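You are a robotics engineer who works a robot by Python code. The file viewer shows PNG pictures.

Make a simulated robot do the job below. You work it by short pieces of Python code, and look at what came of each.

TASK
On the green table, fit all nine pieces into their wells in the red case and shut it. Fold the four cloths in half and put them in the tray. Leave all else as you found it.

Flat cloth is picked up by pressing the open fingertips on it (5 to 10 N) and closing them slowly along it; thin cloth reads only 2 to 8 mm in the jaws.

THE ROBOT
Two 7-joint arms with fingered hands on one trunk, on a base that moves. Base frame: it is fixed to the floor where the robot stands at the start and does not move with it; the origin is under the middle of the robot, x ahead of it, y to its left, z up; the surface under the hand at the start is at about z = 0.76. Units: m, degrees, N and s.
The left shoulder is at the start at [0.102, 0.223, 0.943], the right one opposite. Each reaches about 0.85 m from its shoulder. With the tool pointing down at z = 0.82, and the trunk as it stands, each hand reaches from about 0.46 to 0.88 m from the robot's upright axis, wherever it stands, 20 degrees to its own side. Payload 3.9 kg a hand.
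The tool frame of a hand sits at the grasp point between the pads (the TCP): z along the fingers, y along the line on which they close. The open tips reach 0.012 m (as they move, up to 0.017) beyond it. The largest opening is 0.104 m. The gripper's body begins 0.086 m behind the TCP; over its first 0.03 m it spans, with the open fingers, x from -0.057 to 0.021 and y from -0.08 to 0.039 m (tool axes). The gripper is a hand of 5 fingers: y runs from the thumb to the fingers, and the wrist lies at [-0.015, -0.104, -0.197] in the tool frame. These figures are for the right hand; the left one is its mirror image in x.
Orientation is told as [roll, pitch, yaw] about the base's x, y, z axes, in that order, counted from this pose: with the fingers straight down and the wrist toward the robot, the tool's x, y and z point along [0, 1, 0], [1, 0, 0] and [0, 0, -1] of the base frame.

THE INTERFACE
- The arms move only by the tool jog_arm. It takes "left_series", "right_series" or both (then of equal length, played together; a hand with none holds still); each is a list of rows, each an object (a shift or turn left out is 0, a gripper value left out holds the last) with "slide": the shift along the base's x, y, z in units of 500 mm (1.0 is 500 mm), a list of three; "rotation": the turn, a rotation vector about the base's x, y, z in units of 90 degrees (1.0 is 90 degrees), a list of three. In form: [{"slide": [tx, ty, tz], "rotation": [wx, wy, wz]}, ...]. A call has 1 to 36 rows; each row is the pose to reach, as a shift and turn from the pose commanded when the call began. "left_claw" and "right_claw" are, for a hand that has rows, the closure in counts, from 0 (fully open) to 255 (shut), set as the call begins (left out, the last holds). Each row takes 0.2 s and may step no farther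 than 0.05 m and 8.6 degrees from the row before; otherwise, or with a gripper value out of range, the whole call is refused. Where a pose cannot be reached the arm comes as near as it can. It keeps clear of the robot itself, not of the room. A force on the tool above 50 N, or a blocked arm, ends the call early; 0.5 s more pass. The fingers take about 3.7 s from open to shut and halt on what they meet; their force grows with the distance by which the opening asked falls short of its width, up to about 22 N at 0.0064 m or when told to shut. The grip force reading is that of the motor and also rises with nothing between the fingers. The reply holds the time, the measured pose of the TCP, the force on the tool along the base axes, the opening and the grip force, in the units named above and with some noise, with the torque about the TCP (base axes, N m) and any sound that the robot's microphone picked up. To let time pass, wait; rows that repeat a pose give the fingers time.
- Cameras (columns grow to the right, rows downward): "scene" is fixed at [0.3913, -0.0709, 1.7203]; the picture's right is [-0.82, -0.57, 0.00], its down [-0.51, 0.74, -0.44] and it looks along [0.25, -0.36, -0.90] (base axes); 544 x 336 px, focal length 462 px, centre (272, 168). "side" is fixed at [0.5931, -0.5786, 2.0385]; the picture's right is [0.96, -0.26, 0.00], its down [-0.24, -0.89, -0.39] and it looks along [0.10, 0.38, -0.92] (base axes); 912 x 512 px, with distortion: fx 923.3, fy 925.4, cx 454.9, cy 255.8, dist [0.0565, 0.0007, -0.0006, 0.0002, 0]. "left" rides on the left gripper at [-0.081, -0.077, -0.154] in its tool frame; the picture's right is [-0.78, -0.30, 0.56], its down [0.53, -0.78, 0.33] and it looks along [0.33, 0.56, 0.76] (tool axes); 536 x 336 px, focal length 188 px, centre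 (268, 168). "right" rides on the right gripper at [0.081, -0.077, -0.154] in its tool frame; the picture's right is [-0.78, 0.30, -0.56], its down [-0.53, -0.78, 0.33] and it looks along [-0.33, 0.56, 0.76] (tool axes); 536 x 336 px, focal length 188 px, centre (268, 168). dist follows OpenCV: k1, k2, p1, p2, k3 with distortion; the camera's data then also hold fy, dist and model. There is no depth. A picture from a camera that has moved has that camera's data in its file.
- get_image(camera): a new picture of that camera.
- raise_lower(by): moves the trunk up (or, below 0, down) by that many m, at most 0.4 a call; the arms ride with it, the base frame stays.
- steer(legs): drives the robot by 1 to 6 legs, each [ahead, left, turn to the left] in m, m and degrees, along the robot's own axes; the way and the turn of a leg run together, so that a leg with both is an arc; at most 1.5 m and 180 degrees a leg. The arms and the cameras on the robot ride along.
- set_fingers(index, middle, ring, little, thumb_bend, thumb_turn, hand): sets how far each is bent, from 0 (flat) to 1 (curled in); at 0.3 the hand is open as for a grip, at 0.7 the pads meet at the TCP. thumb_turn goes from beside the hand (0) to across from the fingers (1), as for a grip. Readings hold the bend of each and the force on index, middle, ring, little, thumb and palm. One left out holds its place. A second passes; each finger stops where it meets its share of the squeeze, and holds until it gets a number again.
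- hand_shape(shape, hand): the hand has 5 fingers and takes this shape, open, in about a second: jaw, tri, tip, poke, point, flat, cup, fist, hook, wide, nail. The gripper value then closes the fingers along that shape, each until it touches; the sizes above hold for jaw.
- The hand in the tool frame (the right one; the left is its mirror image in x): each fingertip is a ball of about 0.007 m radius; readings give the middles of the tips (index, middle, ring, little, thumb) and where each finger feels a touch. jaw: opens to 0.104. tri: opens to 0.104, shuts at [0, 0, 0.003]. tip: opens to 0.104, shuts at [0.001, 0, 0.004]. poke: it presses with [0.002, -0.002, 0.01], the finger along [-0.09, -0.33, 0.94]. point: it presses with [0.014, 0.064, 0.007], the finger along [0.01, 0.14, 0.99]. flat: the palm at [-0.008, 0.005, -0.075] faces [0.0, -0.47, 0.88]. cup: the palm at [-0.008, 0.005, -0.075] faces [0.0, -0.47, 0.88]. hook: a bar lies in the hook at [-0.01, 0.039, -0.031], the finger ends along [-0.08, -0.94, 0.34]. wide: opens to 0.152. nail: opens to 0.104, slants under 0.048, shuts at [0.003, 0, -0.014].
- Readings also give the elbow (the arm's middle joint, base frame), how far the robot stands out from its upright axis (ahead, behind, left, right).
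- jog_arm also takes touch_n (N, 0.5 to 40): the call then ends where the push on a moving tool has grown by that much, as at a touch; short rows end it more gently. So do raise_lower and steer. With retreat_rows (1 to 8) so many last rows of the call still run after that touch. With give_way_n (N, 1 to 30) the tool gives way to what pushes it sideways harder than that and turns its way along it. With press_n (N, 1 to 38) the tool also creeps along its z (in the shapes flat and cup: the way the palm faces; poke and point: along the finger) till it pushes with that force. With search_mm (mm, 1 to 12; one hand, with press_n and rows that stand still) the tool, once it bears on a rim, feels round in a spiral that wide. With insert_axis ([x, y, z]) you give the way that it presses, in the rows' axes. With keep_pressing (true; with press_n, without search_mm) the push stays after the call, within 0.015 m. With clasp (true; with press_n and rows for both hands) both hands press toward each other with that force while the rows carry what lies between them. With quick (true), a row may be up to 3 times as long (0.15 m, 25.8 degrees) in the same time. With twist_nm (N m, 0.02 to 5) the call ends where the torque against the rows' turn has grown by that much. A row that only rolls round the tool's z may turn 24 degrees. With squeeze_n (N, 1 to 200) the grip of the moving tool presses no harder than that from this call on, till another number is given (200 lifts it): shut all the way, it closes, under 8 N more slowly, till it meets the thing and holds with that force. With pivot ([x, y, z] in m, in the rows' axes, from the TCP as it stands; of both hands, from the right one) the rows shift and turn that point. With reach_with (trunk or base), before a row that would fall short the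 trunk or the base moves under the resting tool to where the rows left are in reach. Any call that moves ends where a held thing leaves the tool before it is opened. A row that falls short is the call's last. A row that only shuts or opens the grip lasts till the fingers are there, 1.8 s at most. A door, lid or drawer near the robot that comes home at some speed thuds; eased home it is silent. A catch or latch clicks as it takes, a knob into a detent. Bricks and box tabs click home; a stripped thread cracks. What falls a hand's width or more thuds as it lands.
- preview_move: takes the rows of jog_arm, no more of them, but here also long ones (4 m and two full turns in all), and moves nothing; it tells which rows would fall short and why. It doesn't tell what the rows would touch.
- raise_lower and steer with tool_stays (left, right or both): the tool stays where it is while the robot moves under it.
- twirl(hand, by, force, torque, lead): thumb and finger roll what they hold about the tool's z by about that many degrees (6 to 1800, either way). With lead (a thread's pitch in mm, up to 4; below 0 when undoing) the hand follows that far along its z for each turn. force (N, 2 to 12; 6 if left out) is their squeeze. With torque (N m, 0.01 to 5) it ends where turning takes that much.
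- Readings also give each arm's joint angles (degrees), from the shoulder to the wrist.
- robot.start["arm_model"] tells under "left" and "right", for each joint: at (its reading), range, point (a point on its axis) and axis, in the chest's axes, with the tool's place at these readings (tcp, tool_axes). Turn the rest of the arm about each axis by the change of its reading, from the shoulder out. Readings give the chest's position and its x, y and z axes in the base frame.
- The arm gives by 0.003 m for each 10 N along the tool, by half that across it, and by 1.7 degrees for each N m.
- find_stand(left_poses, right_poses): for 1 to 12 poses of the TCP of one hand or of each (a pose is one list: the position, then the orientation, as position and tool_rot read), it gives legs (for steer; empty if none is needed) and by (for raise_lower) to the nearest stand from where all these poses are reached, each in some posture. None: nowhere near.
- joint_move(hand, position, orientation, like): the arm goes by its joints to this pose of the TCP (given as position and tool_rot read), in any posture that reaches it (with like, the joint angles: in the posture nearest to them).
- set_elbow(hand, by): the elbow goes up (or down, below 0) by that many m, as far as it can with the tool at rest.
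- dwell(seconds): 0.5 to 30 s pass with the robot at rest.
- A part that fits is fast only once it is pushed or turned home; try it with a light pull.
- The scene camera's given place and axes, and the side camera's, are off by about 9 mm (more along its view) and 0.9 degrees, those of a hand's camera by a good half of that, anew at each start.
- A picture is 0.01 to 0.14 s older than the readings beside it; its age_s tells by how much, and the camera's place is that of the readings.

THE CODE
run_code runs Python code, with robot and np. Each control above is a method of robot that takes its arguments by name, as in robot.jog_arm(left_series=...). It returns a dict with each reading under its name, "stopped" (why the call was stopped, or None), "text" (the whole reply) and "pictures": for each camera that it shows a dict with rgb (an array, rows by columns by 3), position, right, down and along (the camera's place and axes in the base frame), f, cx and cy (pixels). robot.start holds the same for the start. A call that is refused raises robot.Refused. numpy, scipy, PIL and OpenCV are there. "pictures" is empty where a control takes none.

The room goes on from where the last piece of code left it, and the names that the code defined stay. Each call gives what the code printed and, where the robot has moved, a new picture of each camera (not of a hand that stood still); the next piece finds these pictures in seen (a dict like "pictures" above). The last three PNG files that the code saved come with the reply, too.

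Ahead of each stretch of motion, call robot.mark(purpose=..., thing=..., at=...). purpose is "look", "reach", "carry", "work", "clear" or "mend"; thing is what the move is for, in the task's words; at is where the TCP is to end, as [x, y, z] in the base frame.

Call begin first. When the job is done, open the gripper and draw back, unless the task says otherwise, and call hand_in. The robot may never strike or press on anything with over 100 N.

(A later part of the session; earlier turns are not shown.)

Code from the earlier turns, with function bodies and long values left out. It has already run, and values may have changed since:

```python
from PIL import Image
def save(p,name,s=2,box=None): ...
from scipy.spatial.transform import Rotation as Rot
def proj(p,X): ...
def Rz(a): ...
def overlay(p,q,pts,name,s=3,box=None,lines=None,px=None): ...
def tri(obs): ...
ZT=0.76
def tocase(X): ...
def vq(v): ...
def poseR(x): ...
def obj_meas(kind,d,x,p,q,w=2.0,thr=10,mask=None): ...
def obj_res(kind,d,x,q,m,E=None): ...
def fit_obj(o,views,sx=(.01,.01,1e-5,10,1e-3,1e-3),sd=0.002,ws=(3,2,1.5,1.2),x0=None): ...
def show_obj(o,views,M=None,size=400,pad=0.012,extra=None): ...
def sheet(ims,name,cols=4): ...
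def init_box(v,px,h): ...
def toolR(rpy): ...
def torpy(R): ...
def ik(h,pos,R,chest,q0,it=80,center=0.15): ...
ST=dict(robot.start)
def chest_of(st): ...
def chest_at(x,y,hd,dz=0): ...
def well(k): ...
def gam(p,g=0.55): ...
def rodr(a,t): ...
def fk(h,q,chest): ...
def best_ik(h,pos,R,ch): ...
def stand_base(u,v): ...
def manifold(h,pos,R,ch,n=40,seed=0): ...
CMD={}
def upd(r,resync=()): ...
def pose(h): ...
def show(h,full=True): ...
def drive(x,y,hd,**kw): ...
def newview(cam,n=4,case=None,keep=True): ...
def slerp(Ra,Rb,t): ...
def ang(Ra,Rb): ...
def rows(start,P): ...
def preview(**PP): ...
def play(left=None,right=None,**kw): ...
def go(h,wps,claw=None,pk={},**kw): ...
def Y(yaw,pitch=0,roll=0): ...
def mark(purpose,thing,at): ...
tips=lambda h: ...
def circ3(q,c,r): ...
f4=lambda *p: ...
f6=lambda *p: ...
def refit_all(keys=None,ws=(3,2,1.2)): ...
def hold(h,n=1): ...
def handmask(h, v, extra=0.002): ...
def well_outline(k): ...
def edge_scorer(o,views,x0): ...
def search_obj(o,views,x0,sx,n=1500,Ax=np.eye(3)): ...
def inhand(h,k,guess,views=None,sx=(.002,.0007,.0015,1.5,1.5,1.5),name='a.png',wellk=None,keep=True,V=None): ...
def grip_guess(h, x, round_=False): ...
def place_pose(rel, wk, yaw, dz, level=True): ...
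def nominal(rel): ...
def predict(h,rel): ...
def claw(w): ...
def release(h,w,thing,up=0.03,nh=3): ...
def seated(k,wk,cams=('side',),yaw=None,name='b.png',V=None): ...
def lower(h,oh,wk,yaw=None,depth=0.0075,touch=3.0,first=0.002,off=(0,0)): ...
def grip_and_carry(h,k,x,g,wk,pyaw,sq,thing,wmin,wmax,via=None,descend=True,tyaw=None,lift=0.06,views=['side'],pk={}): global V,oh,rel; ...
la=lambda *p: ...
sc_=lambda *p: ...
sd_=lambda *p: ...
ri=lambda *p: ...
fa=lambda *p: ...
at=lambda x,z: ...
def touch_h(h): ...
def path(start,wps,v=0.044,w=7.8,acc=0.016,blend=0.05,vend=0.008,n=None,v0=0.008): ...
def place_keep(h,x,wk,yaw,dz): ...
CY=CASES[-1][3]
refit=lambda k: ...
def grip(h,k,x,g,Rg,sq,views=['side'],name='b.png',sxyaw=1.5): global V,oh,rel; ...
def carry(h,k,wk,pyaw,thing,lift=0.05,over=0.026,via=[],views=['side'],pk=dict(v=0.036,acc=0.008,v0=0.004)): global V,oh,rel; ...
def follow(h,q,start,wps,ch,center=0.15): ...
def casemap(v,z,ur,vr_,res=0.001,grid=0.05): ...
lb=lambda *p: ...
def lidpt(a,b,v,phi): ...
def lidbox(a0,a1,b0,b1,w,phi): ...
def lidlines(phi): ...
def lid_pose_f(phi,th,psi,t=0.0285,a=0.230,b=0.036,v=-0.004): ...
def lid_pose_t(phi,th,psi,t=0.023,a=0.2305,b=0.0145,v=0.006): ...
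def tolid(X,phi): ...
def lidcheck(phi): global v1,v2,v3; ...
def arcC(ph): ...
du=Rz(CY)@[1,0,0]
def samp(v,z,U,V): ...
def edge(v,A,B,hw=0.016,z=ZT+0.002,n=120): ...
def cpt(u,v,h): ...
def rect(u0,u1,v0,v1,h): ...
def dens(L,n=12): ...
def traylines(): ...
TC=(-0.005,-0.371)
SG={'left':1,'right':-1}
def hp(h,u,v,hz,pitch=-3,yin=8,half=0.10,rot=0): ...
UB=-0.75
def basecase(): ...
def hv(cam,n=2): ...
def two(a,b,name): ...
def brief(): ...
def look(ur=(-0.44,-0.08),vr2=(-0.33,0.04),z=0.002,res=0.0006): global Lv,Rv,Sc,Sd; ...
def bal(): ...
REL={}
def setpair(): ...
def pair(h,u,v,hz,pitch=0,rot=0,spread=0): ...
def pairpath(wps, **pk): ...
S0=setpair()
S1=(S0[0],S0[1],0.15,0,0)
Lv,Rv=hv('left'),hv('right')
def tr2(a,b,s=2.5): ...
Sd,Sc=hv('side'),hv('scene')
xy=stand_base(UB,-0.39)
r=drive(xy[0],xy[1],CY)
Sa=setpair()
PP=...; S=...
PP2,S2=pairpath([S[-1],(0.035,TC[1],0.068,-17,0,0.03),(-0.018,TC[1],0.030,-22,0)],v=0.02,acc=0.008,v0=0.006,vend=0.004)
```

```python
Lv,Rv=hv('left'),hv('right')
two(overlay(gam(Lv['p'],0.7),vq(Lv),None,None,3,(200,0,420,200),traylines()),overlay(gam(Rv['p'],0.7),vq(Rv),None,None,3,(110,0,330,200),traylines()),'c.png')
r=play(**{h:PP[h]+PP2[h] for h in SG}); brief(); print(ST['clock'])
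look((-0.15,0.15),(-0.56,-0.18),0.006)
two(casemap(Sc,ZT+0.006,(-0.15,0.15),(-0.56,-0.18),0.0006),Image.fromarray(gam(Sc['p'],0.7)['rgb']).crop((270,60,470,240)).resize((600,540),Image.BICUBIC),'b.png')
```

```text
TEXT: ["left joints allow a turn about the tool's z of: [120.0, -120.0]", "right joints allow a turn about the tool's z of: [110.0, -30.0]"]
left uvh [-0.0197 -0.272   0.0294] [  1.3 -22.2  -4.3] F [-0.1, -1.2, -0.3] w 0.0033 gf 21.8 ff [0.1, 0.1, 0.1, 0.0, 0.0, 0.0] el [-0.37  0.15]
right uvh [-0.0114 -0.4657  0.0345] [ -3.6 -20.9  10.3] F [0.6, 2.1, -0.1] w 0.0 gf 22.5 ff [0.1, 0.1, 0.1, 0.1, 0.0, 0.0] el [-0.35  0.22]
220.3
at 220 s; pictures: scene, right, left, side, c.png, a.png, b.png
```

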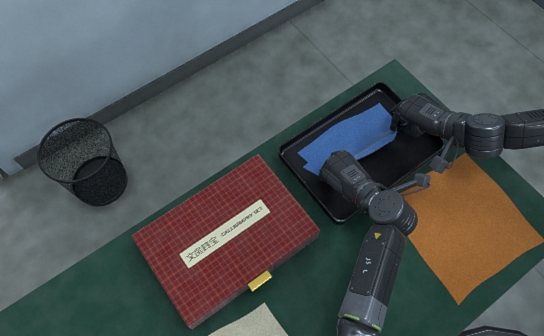

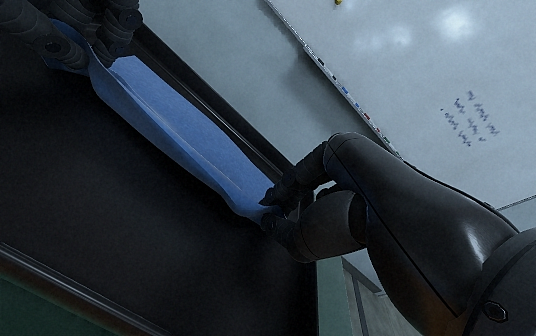

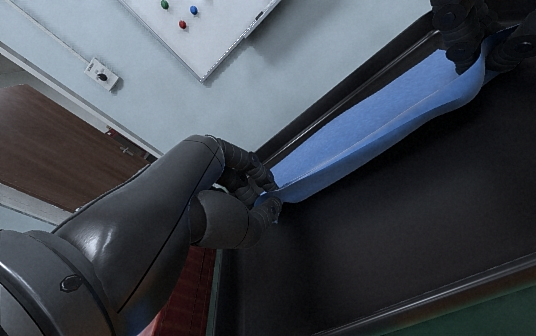

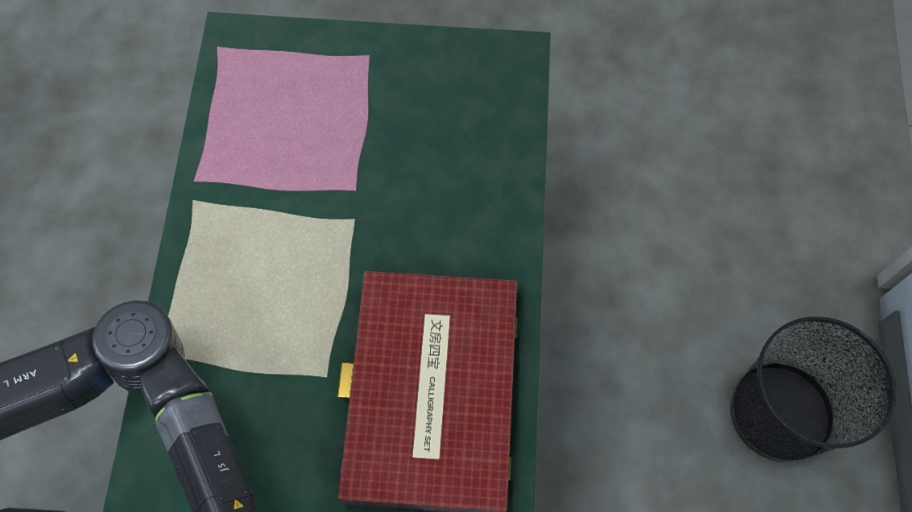

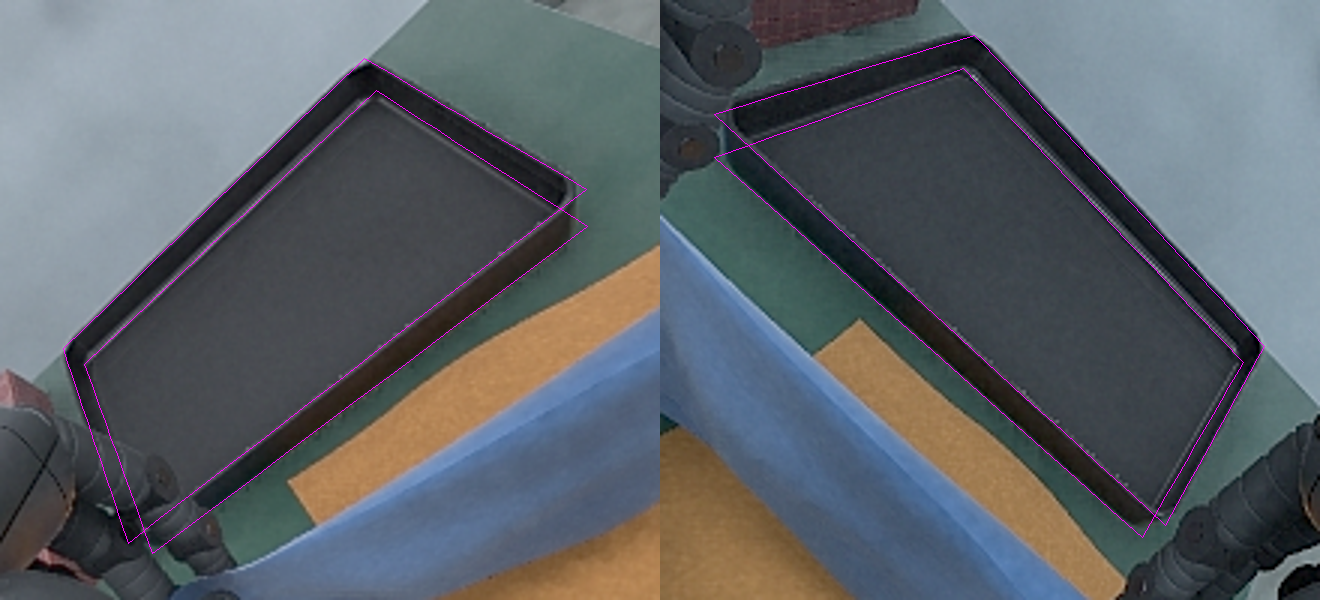

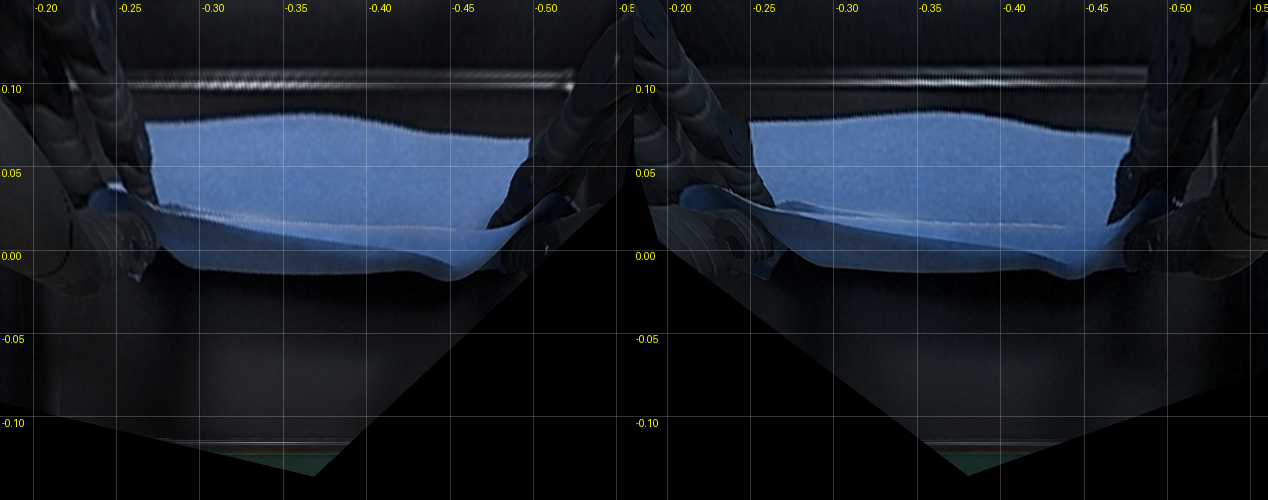

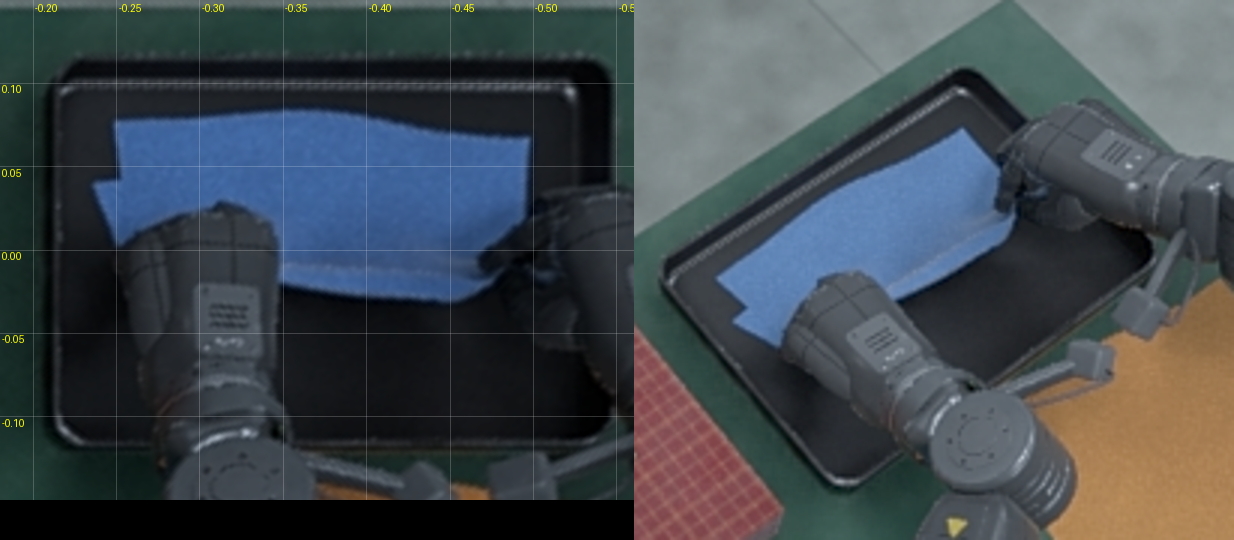

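```python
Sb=S2[-1]
seq=[(Sb[0]-0.018*f,Sb[1],Sb[2]-0.002*f,Sb[3],0) for f in np.linspace(0,1,7)[1:]]
PPr,Sr=pairpath([seq[-1],(-0.052,TC[1],0.040,-16,0,0.012),(-0.058,TC[1],0.075,-8,0)],v=0.02,acc=0.008,v0=0.004,vend=0.004)
PPr={h:[pair(h,*s) for s in seq]+PPr[h] for h in SG}
mark('clear','blue cloth',PPr['left'][-1][0])
r=play(**PPr,left_claw=claw(0.04),right_claw=claw(0.04)); brief(); print(ST['clock'])
def looktray(z=0.006):
    look((-0.15,0.15),(-0.56,-0.18),z)
    two(casemap(Sc,ZT+z,(-0.15,0.15),(-0.56,-0.18),0.0006),Image.fromarray(gam(Sc['p'],0.7)['rgb']).crop((270,60,470,240)).resize((600,540),Image.BICUBIC),'b.png')
    two(Image.fromarray(gam(Lv['p'],0.7)['rgb']).crop((200,0,536,300)).resize((672,600),Image.BICUBIC),Image.fromarray(gam(Rv['p'],0.7)['rgb']).crop((0,0,336,300)).resize((672,600),Image.BICUBIC),'c.png')
looktray()
```

```text
TEXT: ["left joints allow a turn about the tool's z of: [110.0, -110.0]", "right joints allow a turn about the tool's z of: [100.0, -30.0]"]
left uvh [-0.06   -0.2721  0.0746] [ 0.5 -7.8 -4.1] F [0.2, 0.5, -0.2] w 0.0414 gf 0.0 ff [0.1, 0.0, 0.0, 0.1, 0.0, 0.1] el [-0.36  0.2 ]
right uvh [-0.051  -0.4652  0.0776] [-1.3 -7.4  9.7] F [-0.1, -0.1, 0.1] w 0.0396 gf 0.1 ff [0.1, 0.0, 0.0, 0.1, 0.1, 0.1] el [-0.36  0.26]
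223.1
at 223 s; pictures: scene, right, left, side, a.png, b.png, c.png
```

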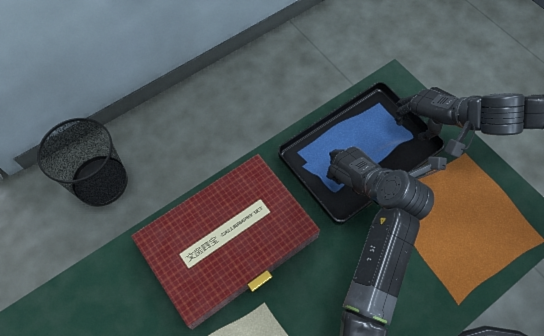

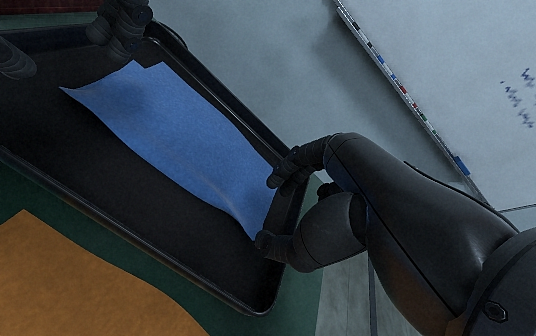

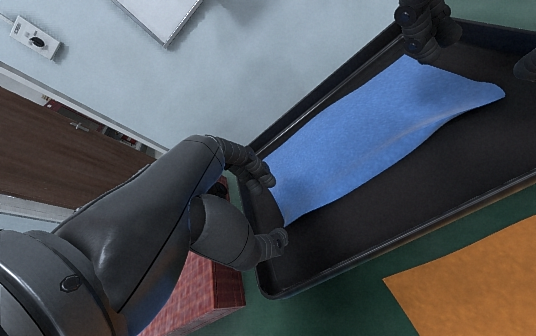

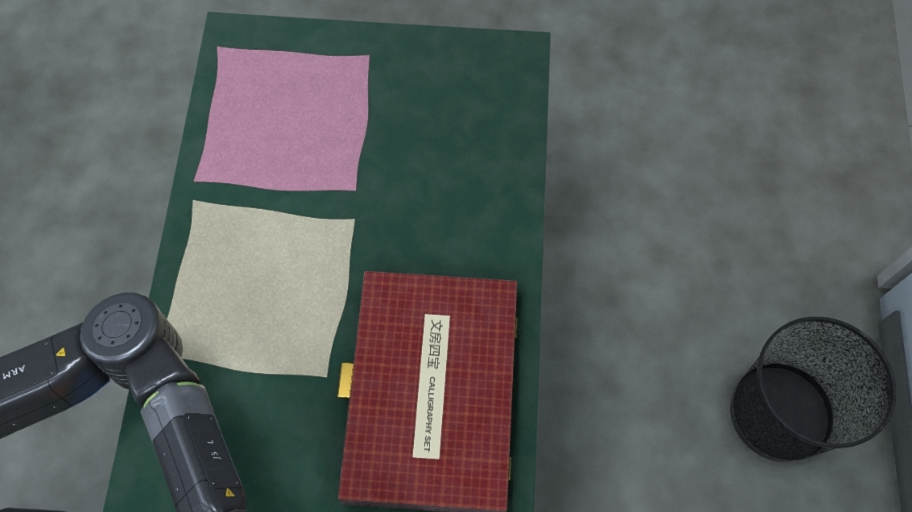

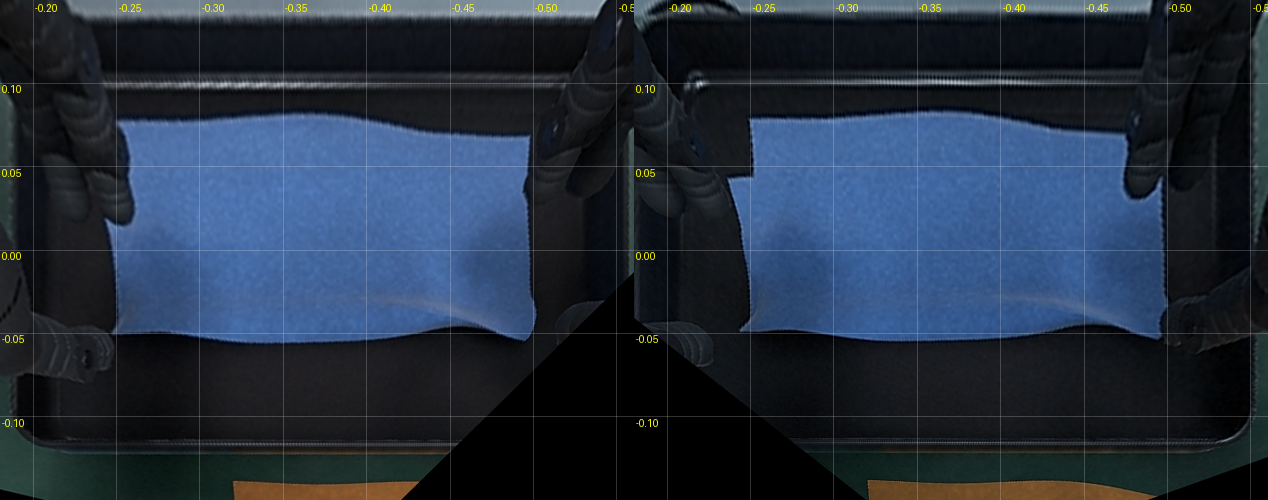

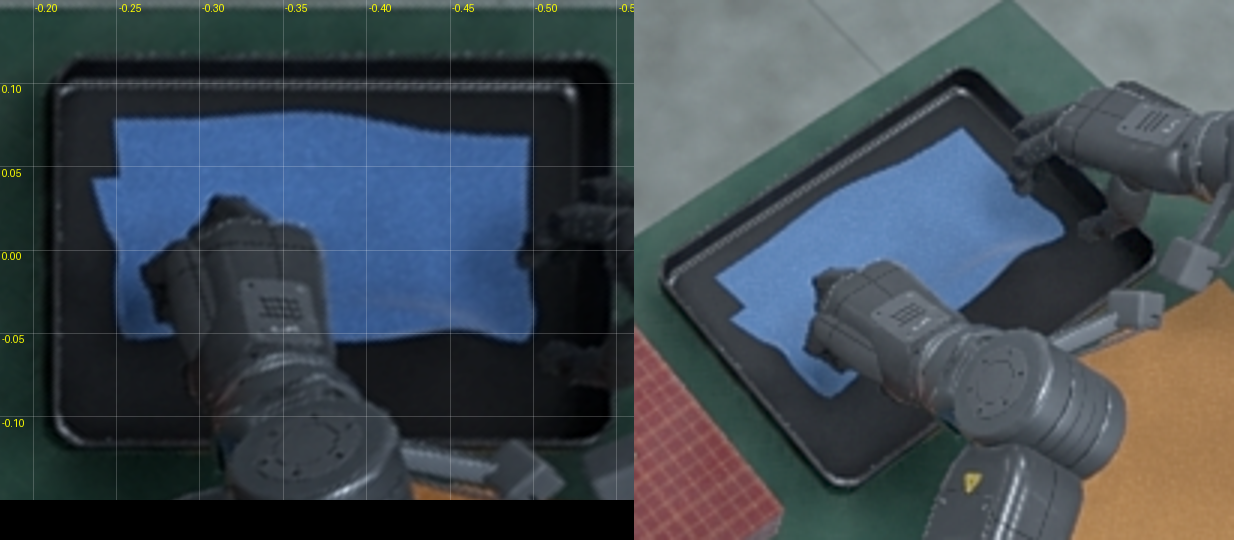

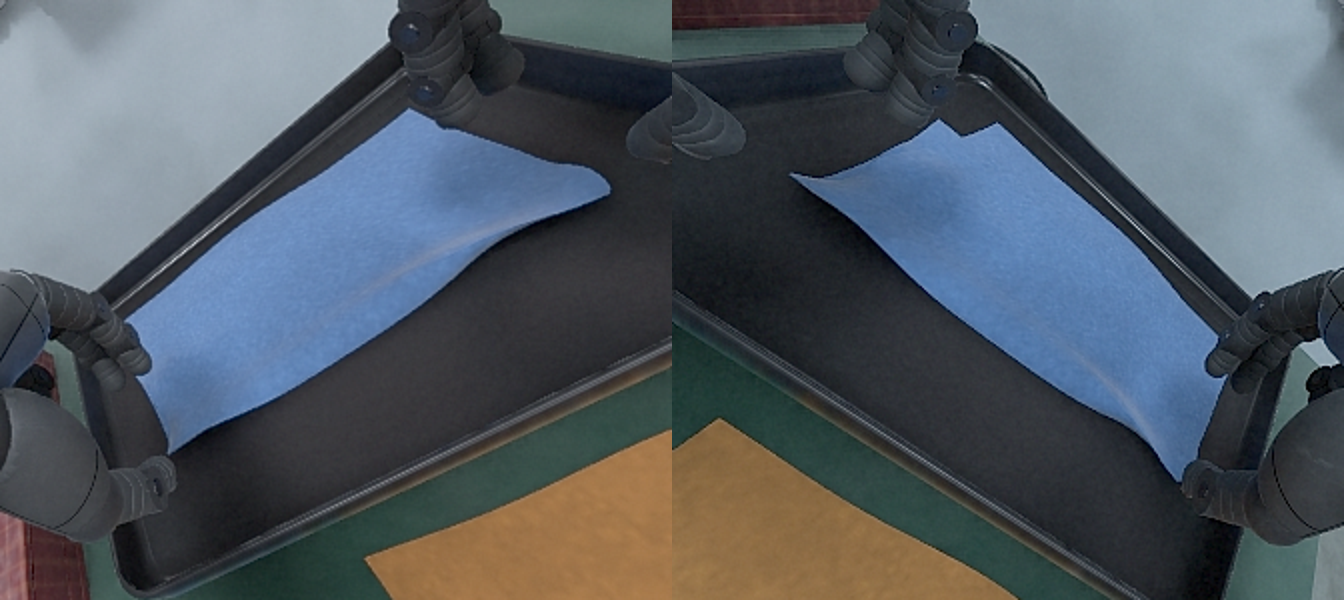

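```python
def thumbpose(h,u,v,hz,R): return cpt(u,v,hz)-R@np.array(ST[h+'_fingertips'][4]),R
tg={'left':thumbpose('left',-0.010,-0.270,0.021,Y(CY-4,pitch=-8)),'right':thumbpose('right',-0.012,-0.472,0.021,Y(CY+9,pitch=-8))}
PP={h:path(CMD[h],[(tg[h][0]+[0,0,0.022],tg[h][1],0.02),tg[h]],n=7) for h in SG}
preview(**PP)
mark('mend','blue cloth',tg['left'][0])
r=play(**PP); T0={h:np.array(ST[h+'_torque']) for h in SG}; F0={h:np.array(ST[h+'_force']) for h in SG}; brief()
r=play(left=hold('left',2),right=hold('right',2),press_n=2); brief(); bal(); print(ST['clock'])
looktray()
```

```text
every row is in reach
left fingertips at the last pose, as now bent (base frame): [[0.598, -0.544, 0.789], [0.605, -0.528, 0.789], [0.573, -0.496, 0.842], [0.576, -0.485, 0.849], [0.551, -0.514, 0.782]]
right fingertips at the last pose, as now bent (base frame): [[0.538, -0.705, 0.789], [0.535, -0.723, 0.789], [0.491, -0.731, 0.844], [0.487, -0.741, 0.85], [0.483, -0.704, 0.782]]
TEXT: ["left joints allow a turn about the tool's z of: [70.0, -70.0]", "right joints allow a turn about the tool's z of: [70.0, -20.0]"]
left uvh [ 0.0166 -0.272   0.027 ] [ 0.3 -8.1 -4.1] F [0.4, 0.3, -0.3] w 0.0414 gf 0.2 ff [0.0, 0.0, 0.0, 0.0, 0.1, 0.0] el [-0.34  0.17]
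right uvh [ 0.0143 -0.4678  0.0275] [-0.1 -7.8  9.3] F [-0.3, 0.1, 0.5] w 0.0396 gf 0.1 ff [0.0, 0.0, 0.1, 0.0, 0.1, 0.0] el [-0.34  0.22]
TEXT: ["left joints allow a turn about the tool's z of: [70.0, -70.0]", "right joints allow a turn about the tool's z of: [70.0, -20.0]"]
left uvh [ 0.0168 -0.2722  0.0244] [ 0.2 -8.1 -4.1] F [0.5, 0.5, -0.2] w 0.0414 gf 0.1 ff [0.1, 0.0, 0.0, 0.0, 0.1, 0.0] el [-0.34  0.17]
right uvh [ 0.0152 -0.4677  0.0265] [-0.2 -7.8  9.3] F [-0.2, 0.1, 0.4] w 0.0396 gf 0.1 ff [0.0, 0.0, 0.0, 0.0, 0.1, 0.0] el [-0.34  0.22]
left F [ 0.2  0.  -0.1] cop x,y [-0.3398 -0.2025] tip h [23.5 24.5 18.2]
right F [0.  0.1 0.1] cop x,y [-0.  0.] tip h [25.9 26.5 19.9]
225.7
at 226 s; pictures: scene, right, left, side, a.png, b.png, c.png
```

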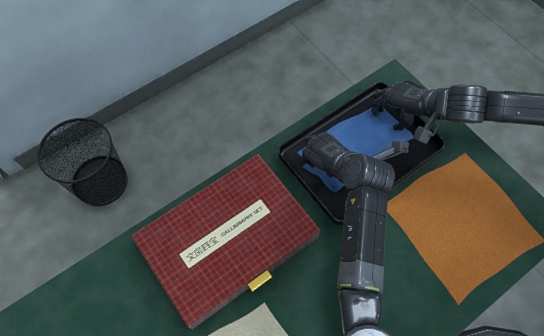

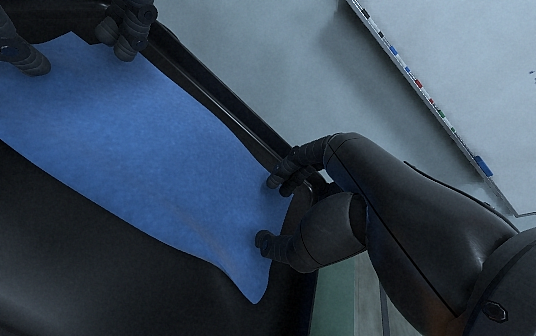

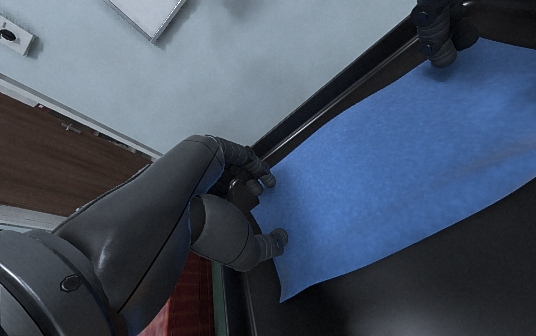

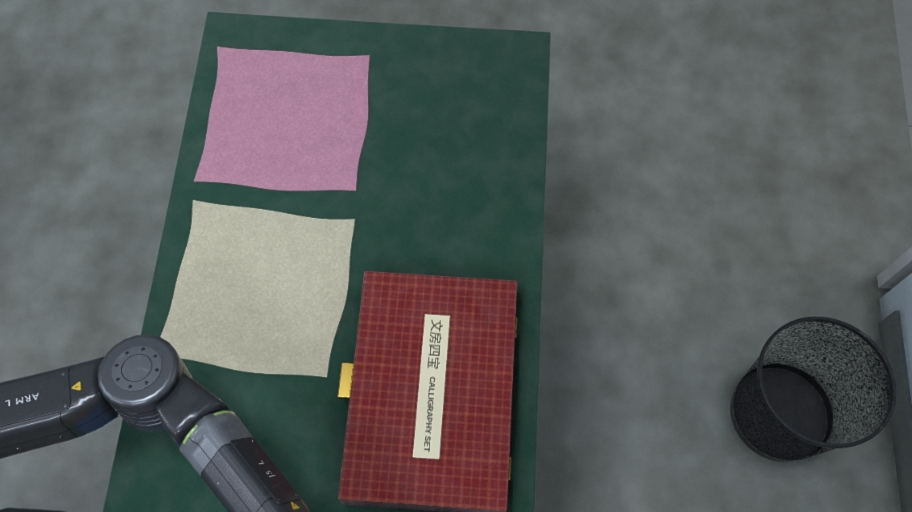

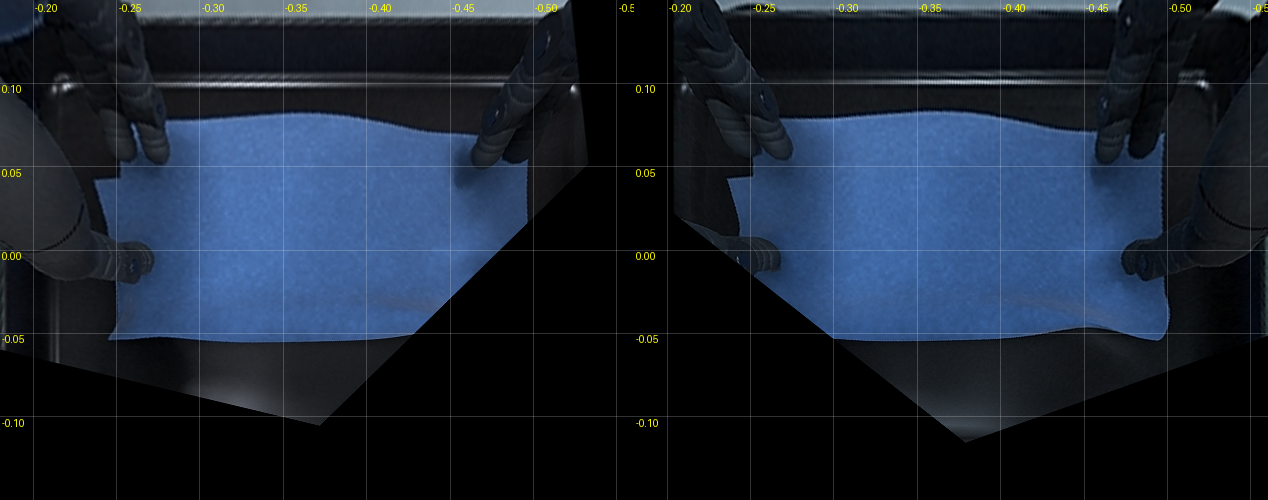

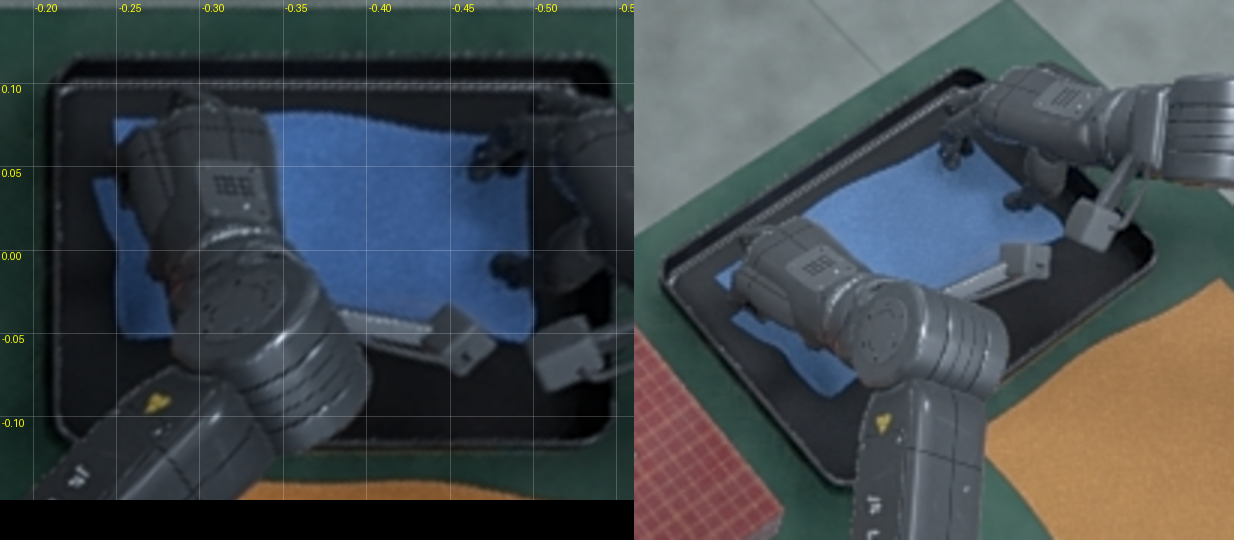

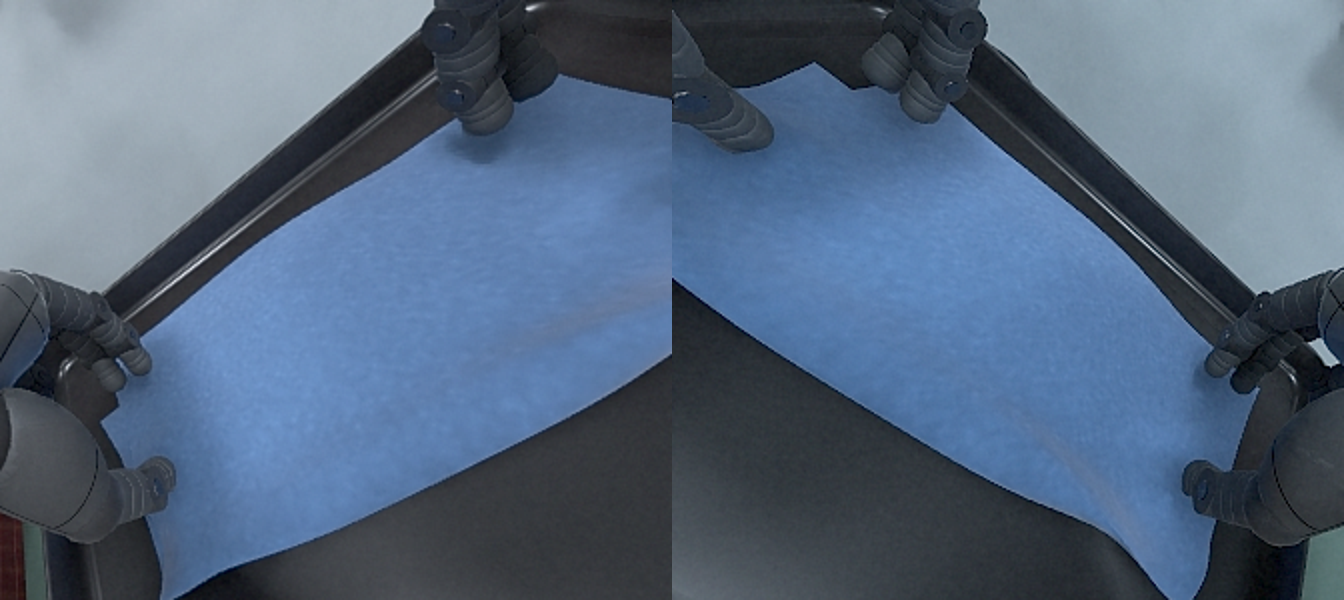

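```python
r=play(left=hold('left',7),right=hold('right',7),press_n=2); brief(); bal(); print(ST['clock'])
ok=all(ST[h+'_force'][2]-F0[h][2]>0.6 for h in SG)
if ok:
    dd={'left':0.018,'right':0.008}
    PP={h:[(CMD[h][0]-du*dd[h]*f,CMD[h][1]) for f in (0.12,0.33,0.57,0.8,1.0)] for h in SG}
    r=play(**PP,press_n=2); brief(); bal()
looktray()
```

```text
TEXT: ["left joints allow a turn about the tool's z of: [70.0, -80.0]", "right joints allow a turn about the tool's z of: [70.0, -20.0]"]
left uvh [ 0.0179 -0.2719  0.0192] [ 0.2 -8.1 -4.1] F [0.3, 0.5, 1.2] w 0.0414 gf 0.1 ff [0.0, 0.1, 0.1, 0.1, 0.0, 0.0] el [-0.34  0.17]
right uvh [ 0.0152 -0.4676  0.0214] [-0.1 -7.8  9.3] F [-0.2, 0.3, 0.3] w 0.0396 gf 0.0 ff [0.1, 0.1, 0.0, 0.0, 0.1, 0.1] el [-0.34  0.22]
left F [ 0.1  0.  -1.5] cop x,y [-0.0357 -0.0433] tip h [18.3 19.3 13. ]
right F [0.2 0.  0.2] cop x,y [ 0.1077 -0.0167] tip h [20.8 21.4 14.8]
227.5
at 228 s; pictures: scene, right, left, side, a.png, b.png, c.png
```

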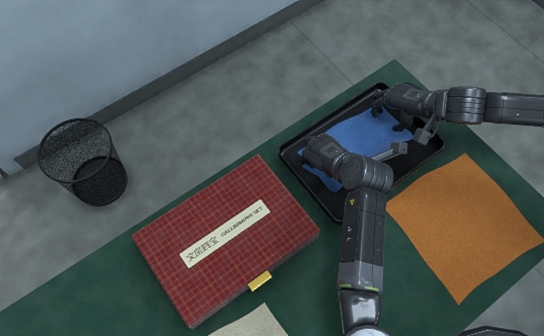

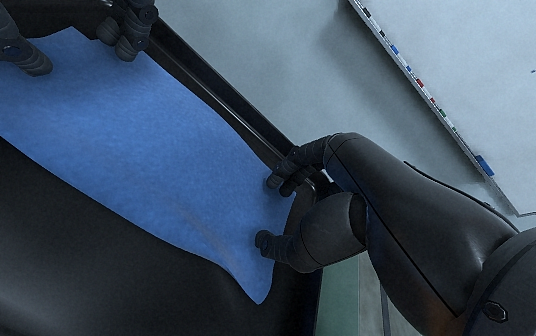

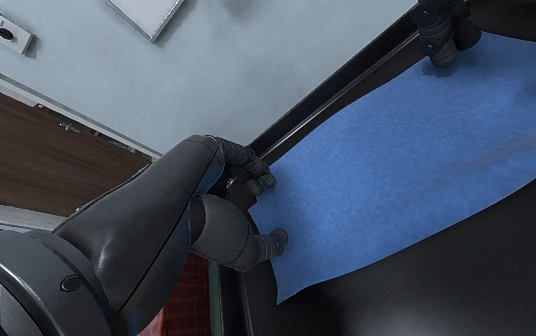

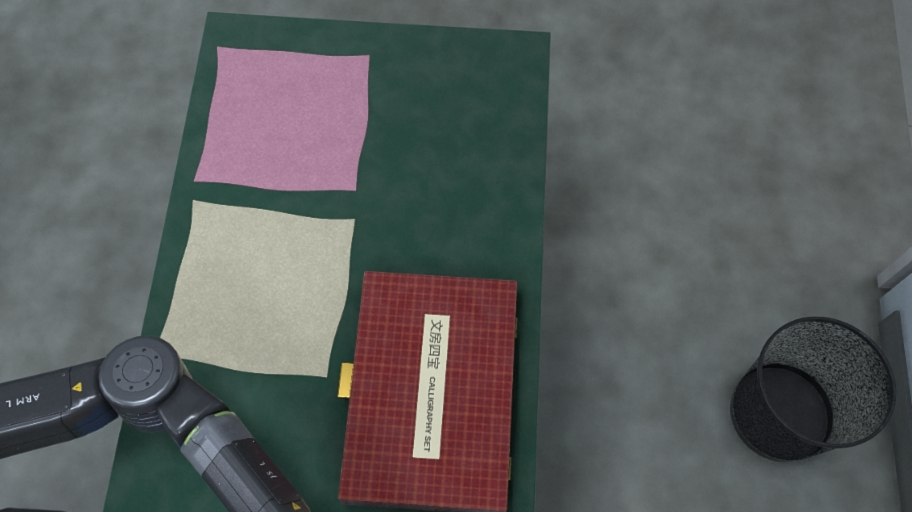

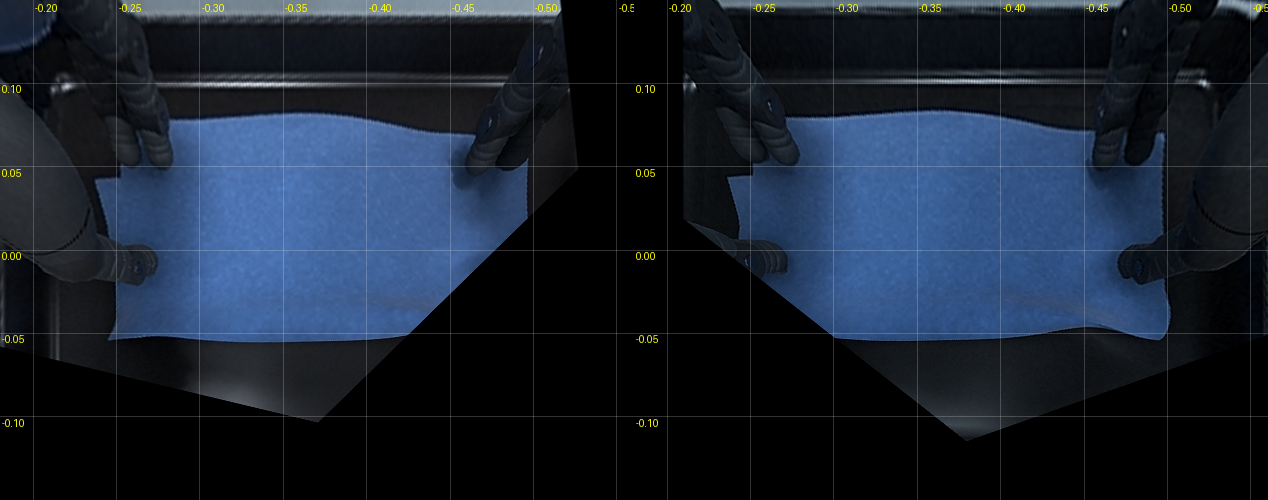

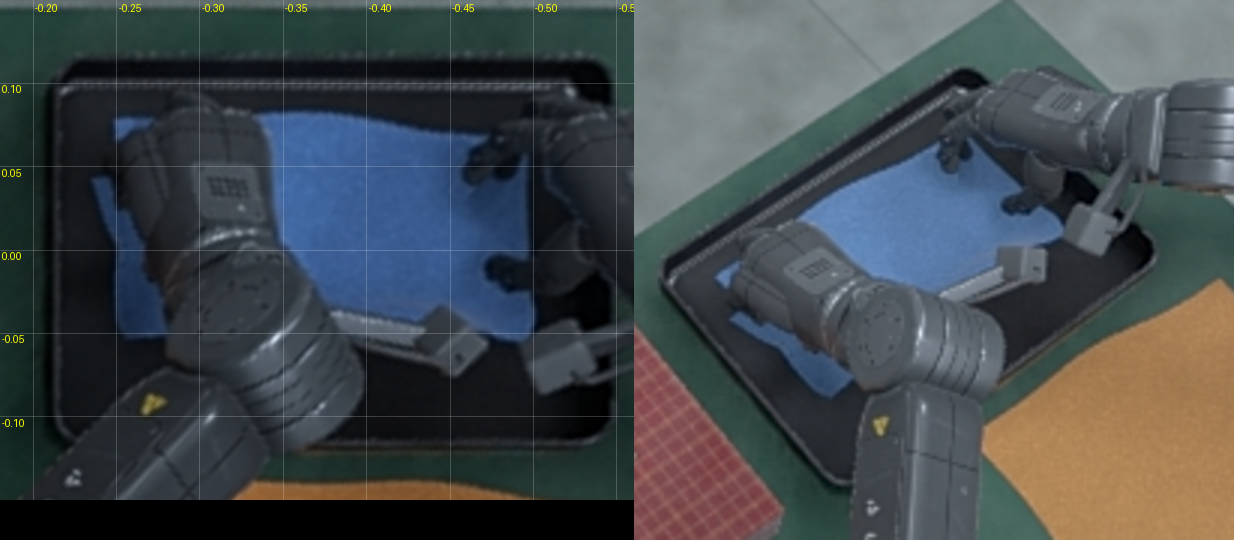

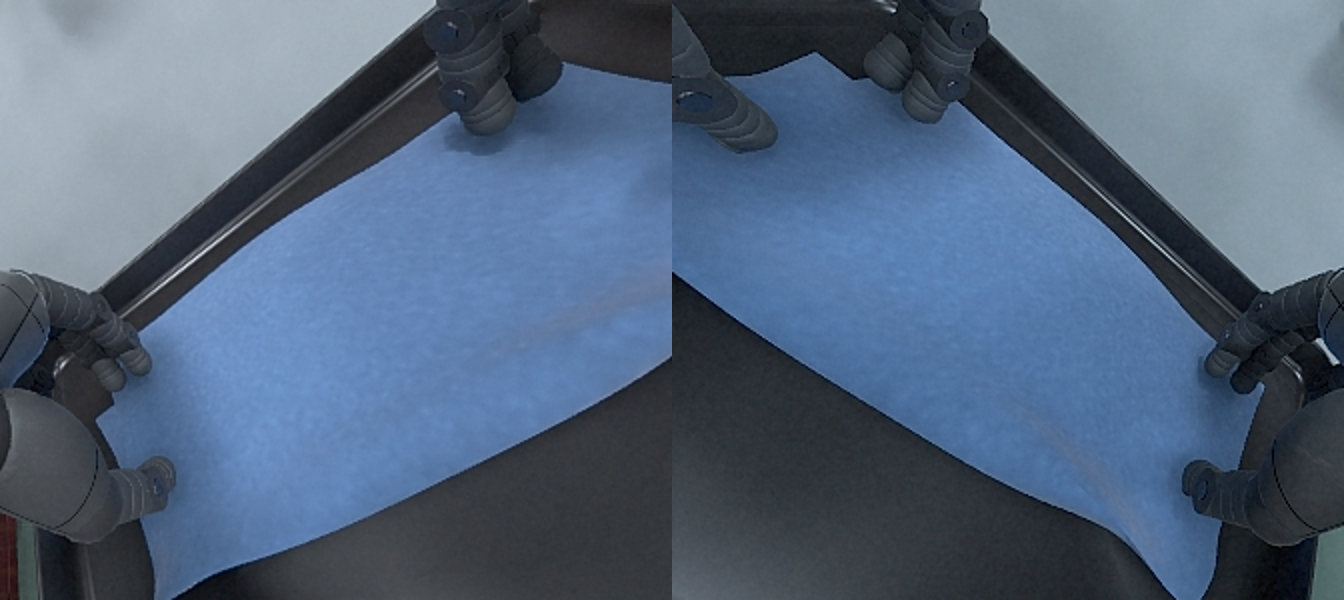

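```python
PP={'left':[(CMD['left'][0]-du*0.018*f,CMD['left'][1]) for f in (0.05,0.15,0.33,0.57,0.8,1.0)],'right':[(CMD['right'][0]-du*0.008*f,CMD['right'][1]) for f in (0,0,0.15,0.45,0.75,1.0)]}
r=play(**PP,press_n=2); brief(); bal()
looktray()
```

```text
TEXT: ["left joints allow a turn about the tool's z of: [80.0, -80.0]", "right joints allow a turn about the tool's z of: [80.0, -20.0]"]
left uvh [ 0.0005 -0.2722  0.0193] [ 0.2 -8.1 -4.1] F [1.3, -0.2, 3.3] w 0.0407 gf 0.0 ff [0.0, 0.1, 0.0, 0.0, 0.0, 0.1] el [-0.35  0.17]
right uvh [ 0.008  -0.4674  0.0192] [-0.1 -7.8  9.3] F [0.6, 0.0, 2.5] w 0.04 gf 0.1 ff [0.0, 0.1, 0.1, 0.0, 0.0, 0.0] el [-0.34  0.22]
left F [-0.1  1.5 -3.4] cop x,y [-0.0059 -0.0265] tip h [18.4 19.4 13.1]
right F [ 0.1  1.2 -1.9] cop x,y [-0.0056 -0.0318] tip h [18.6 19.2 13.5]
at 229 s; pictures: scene, right, left, side, a.png, b.png, c.png
```

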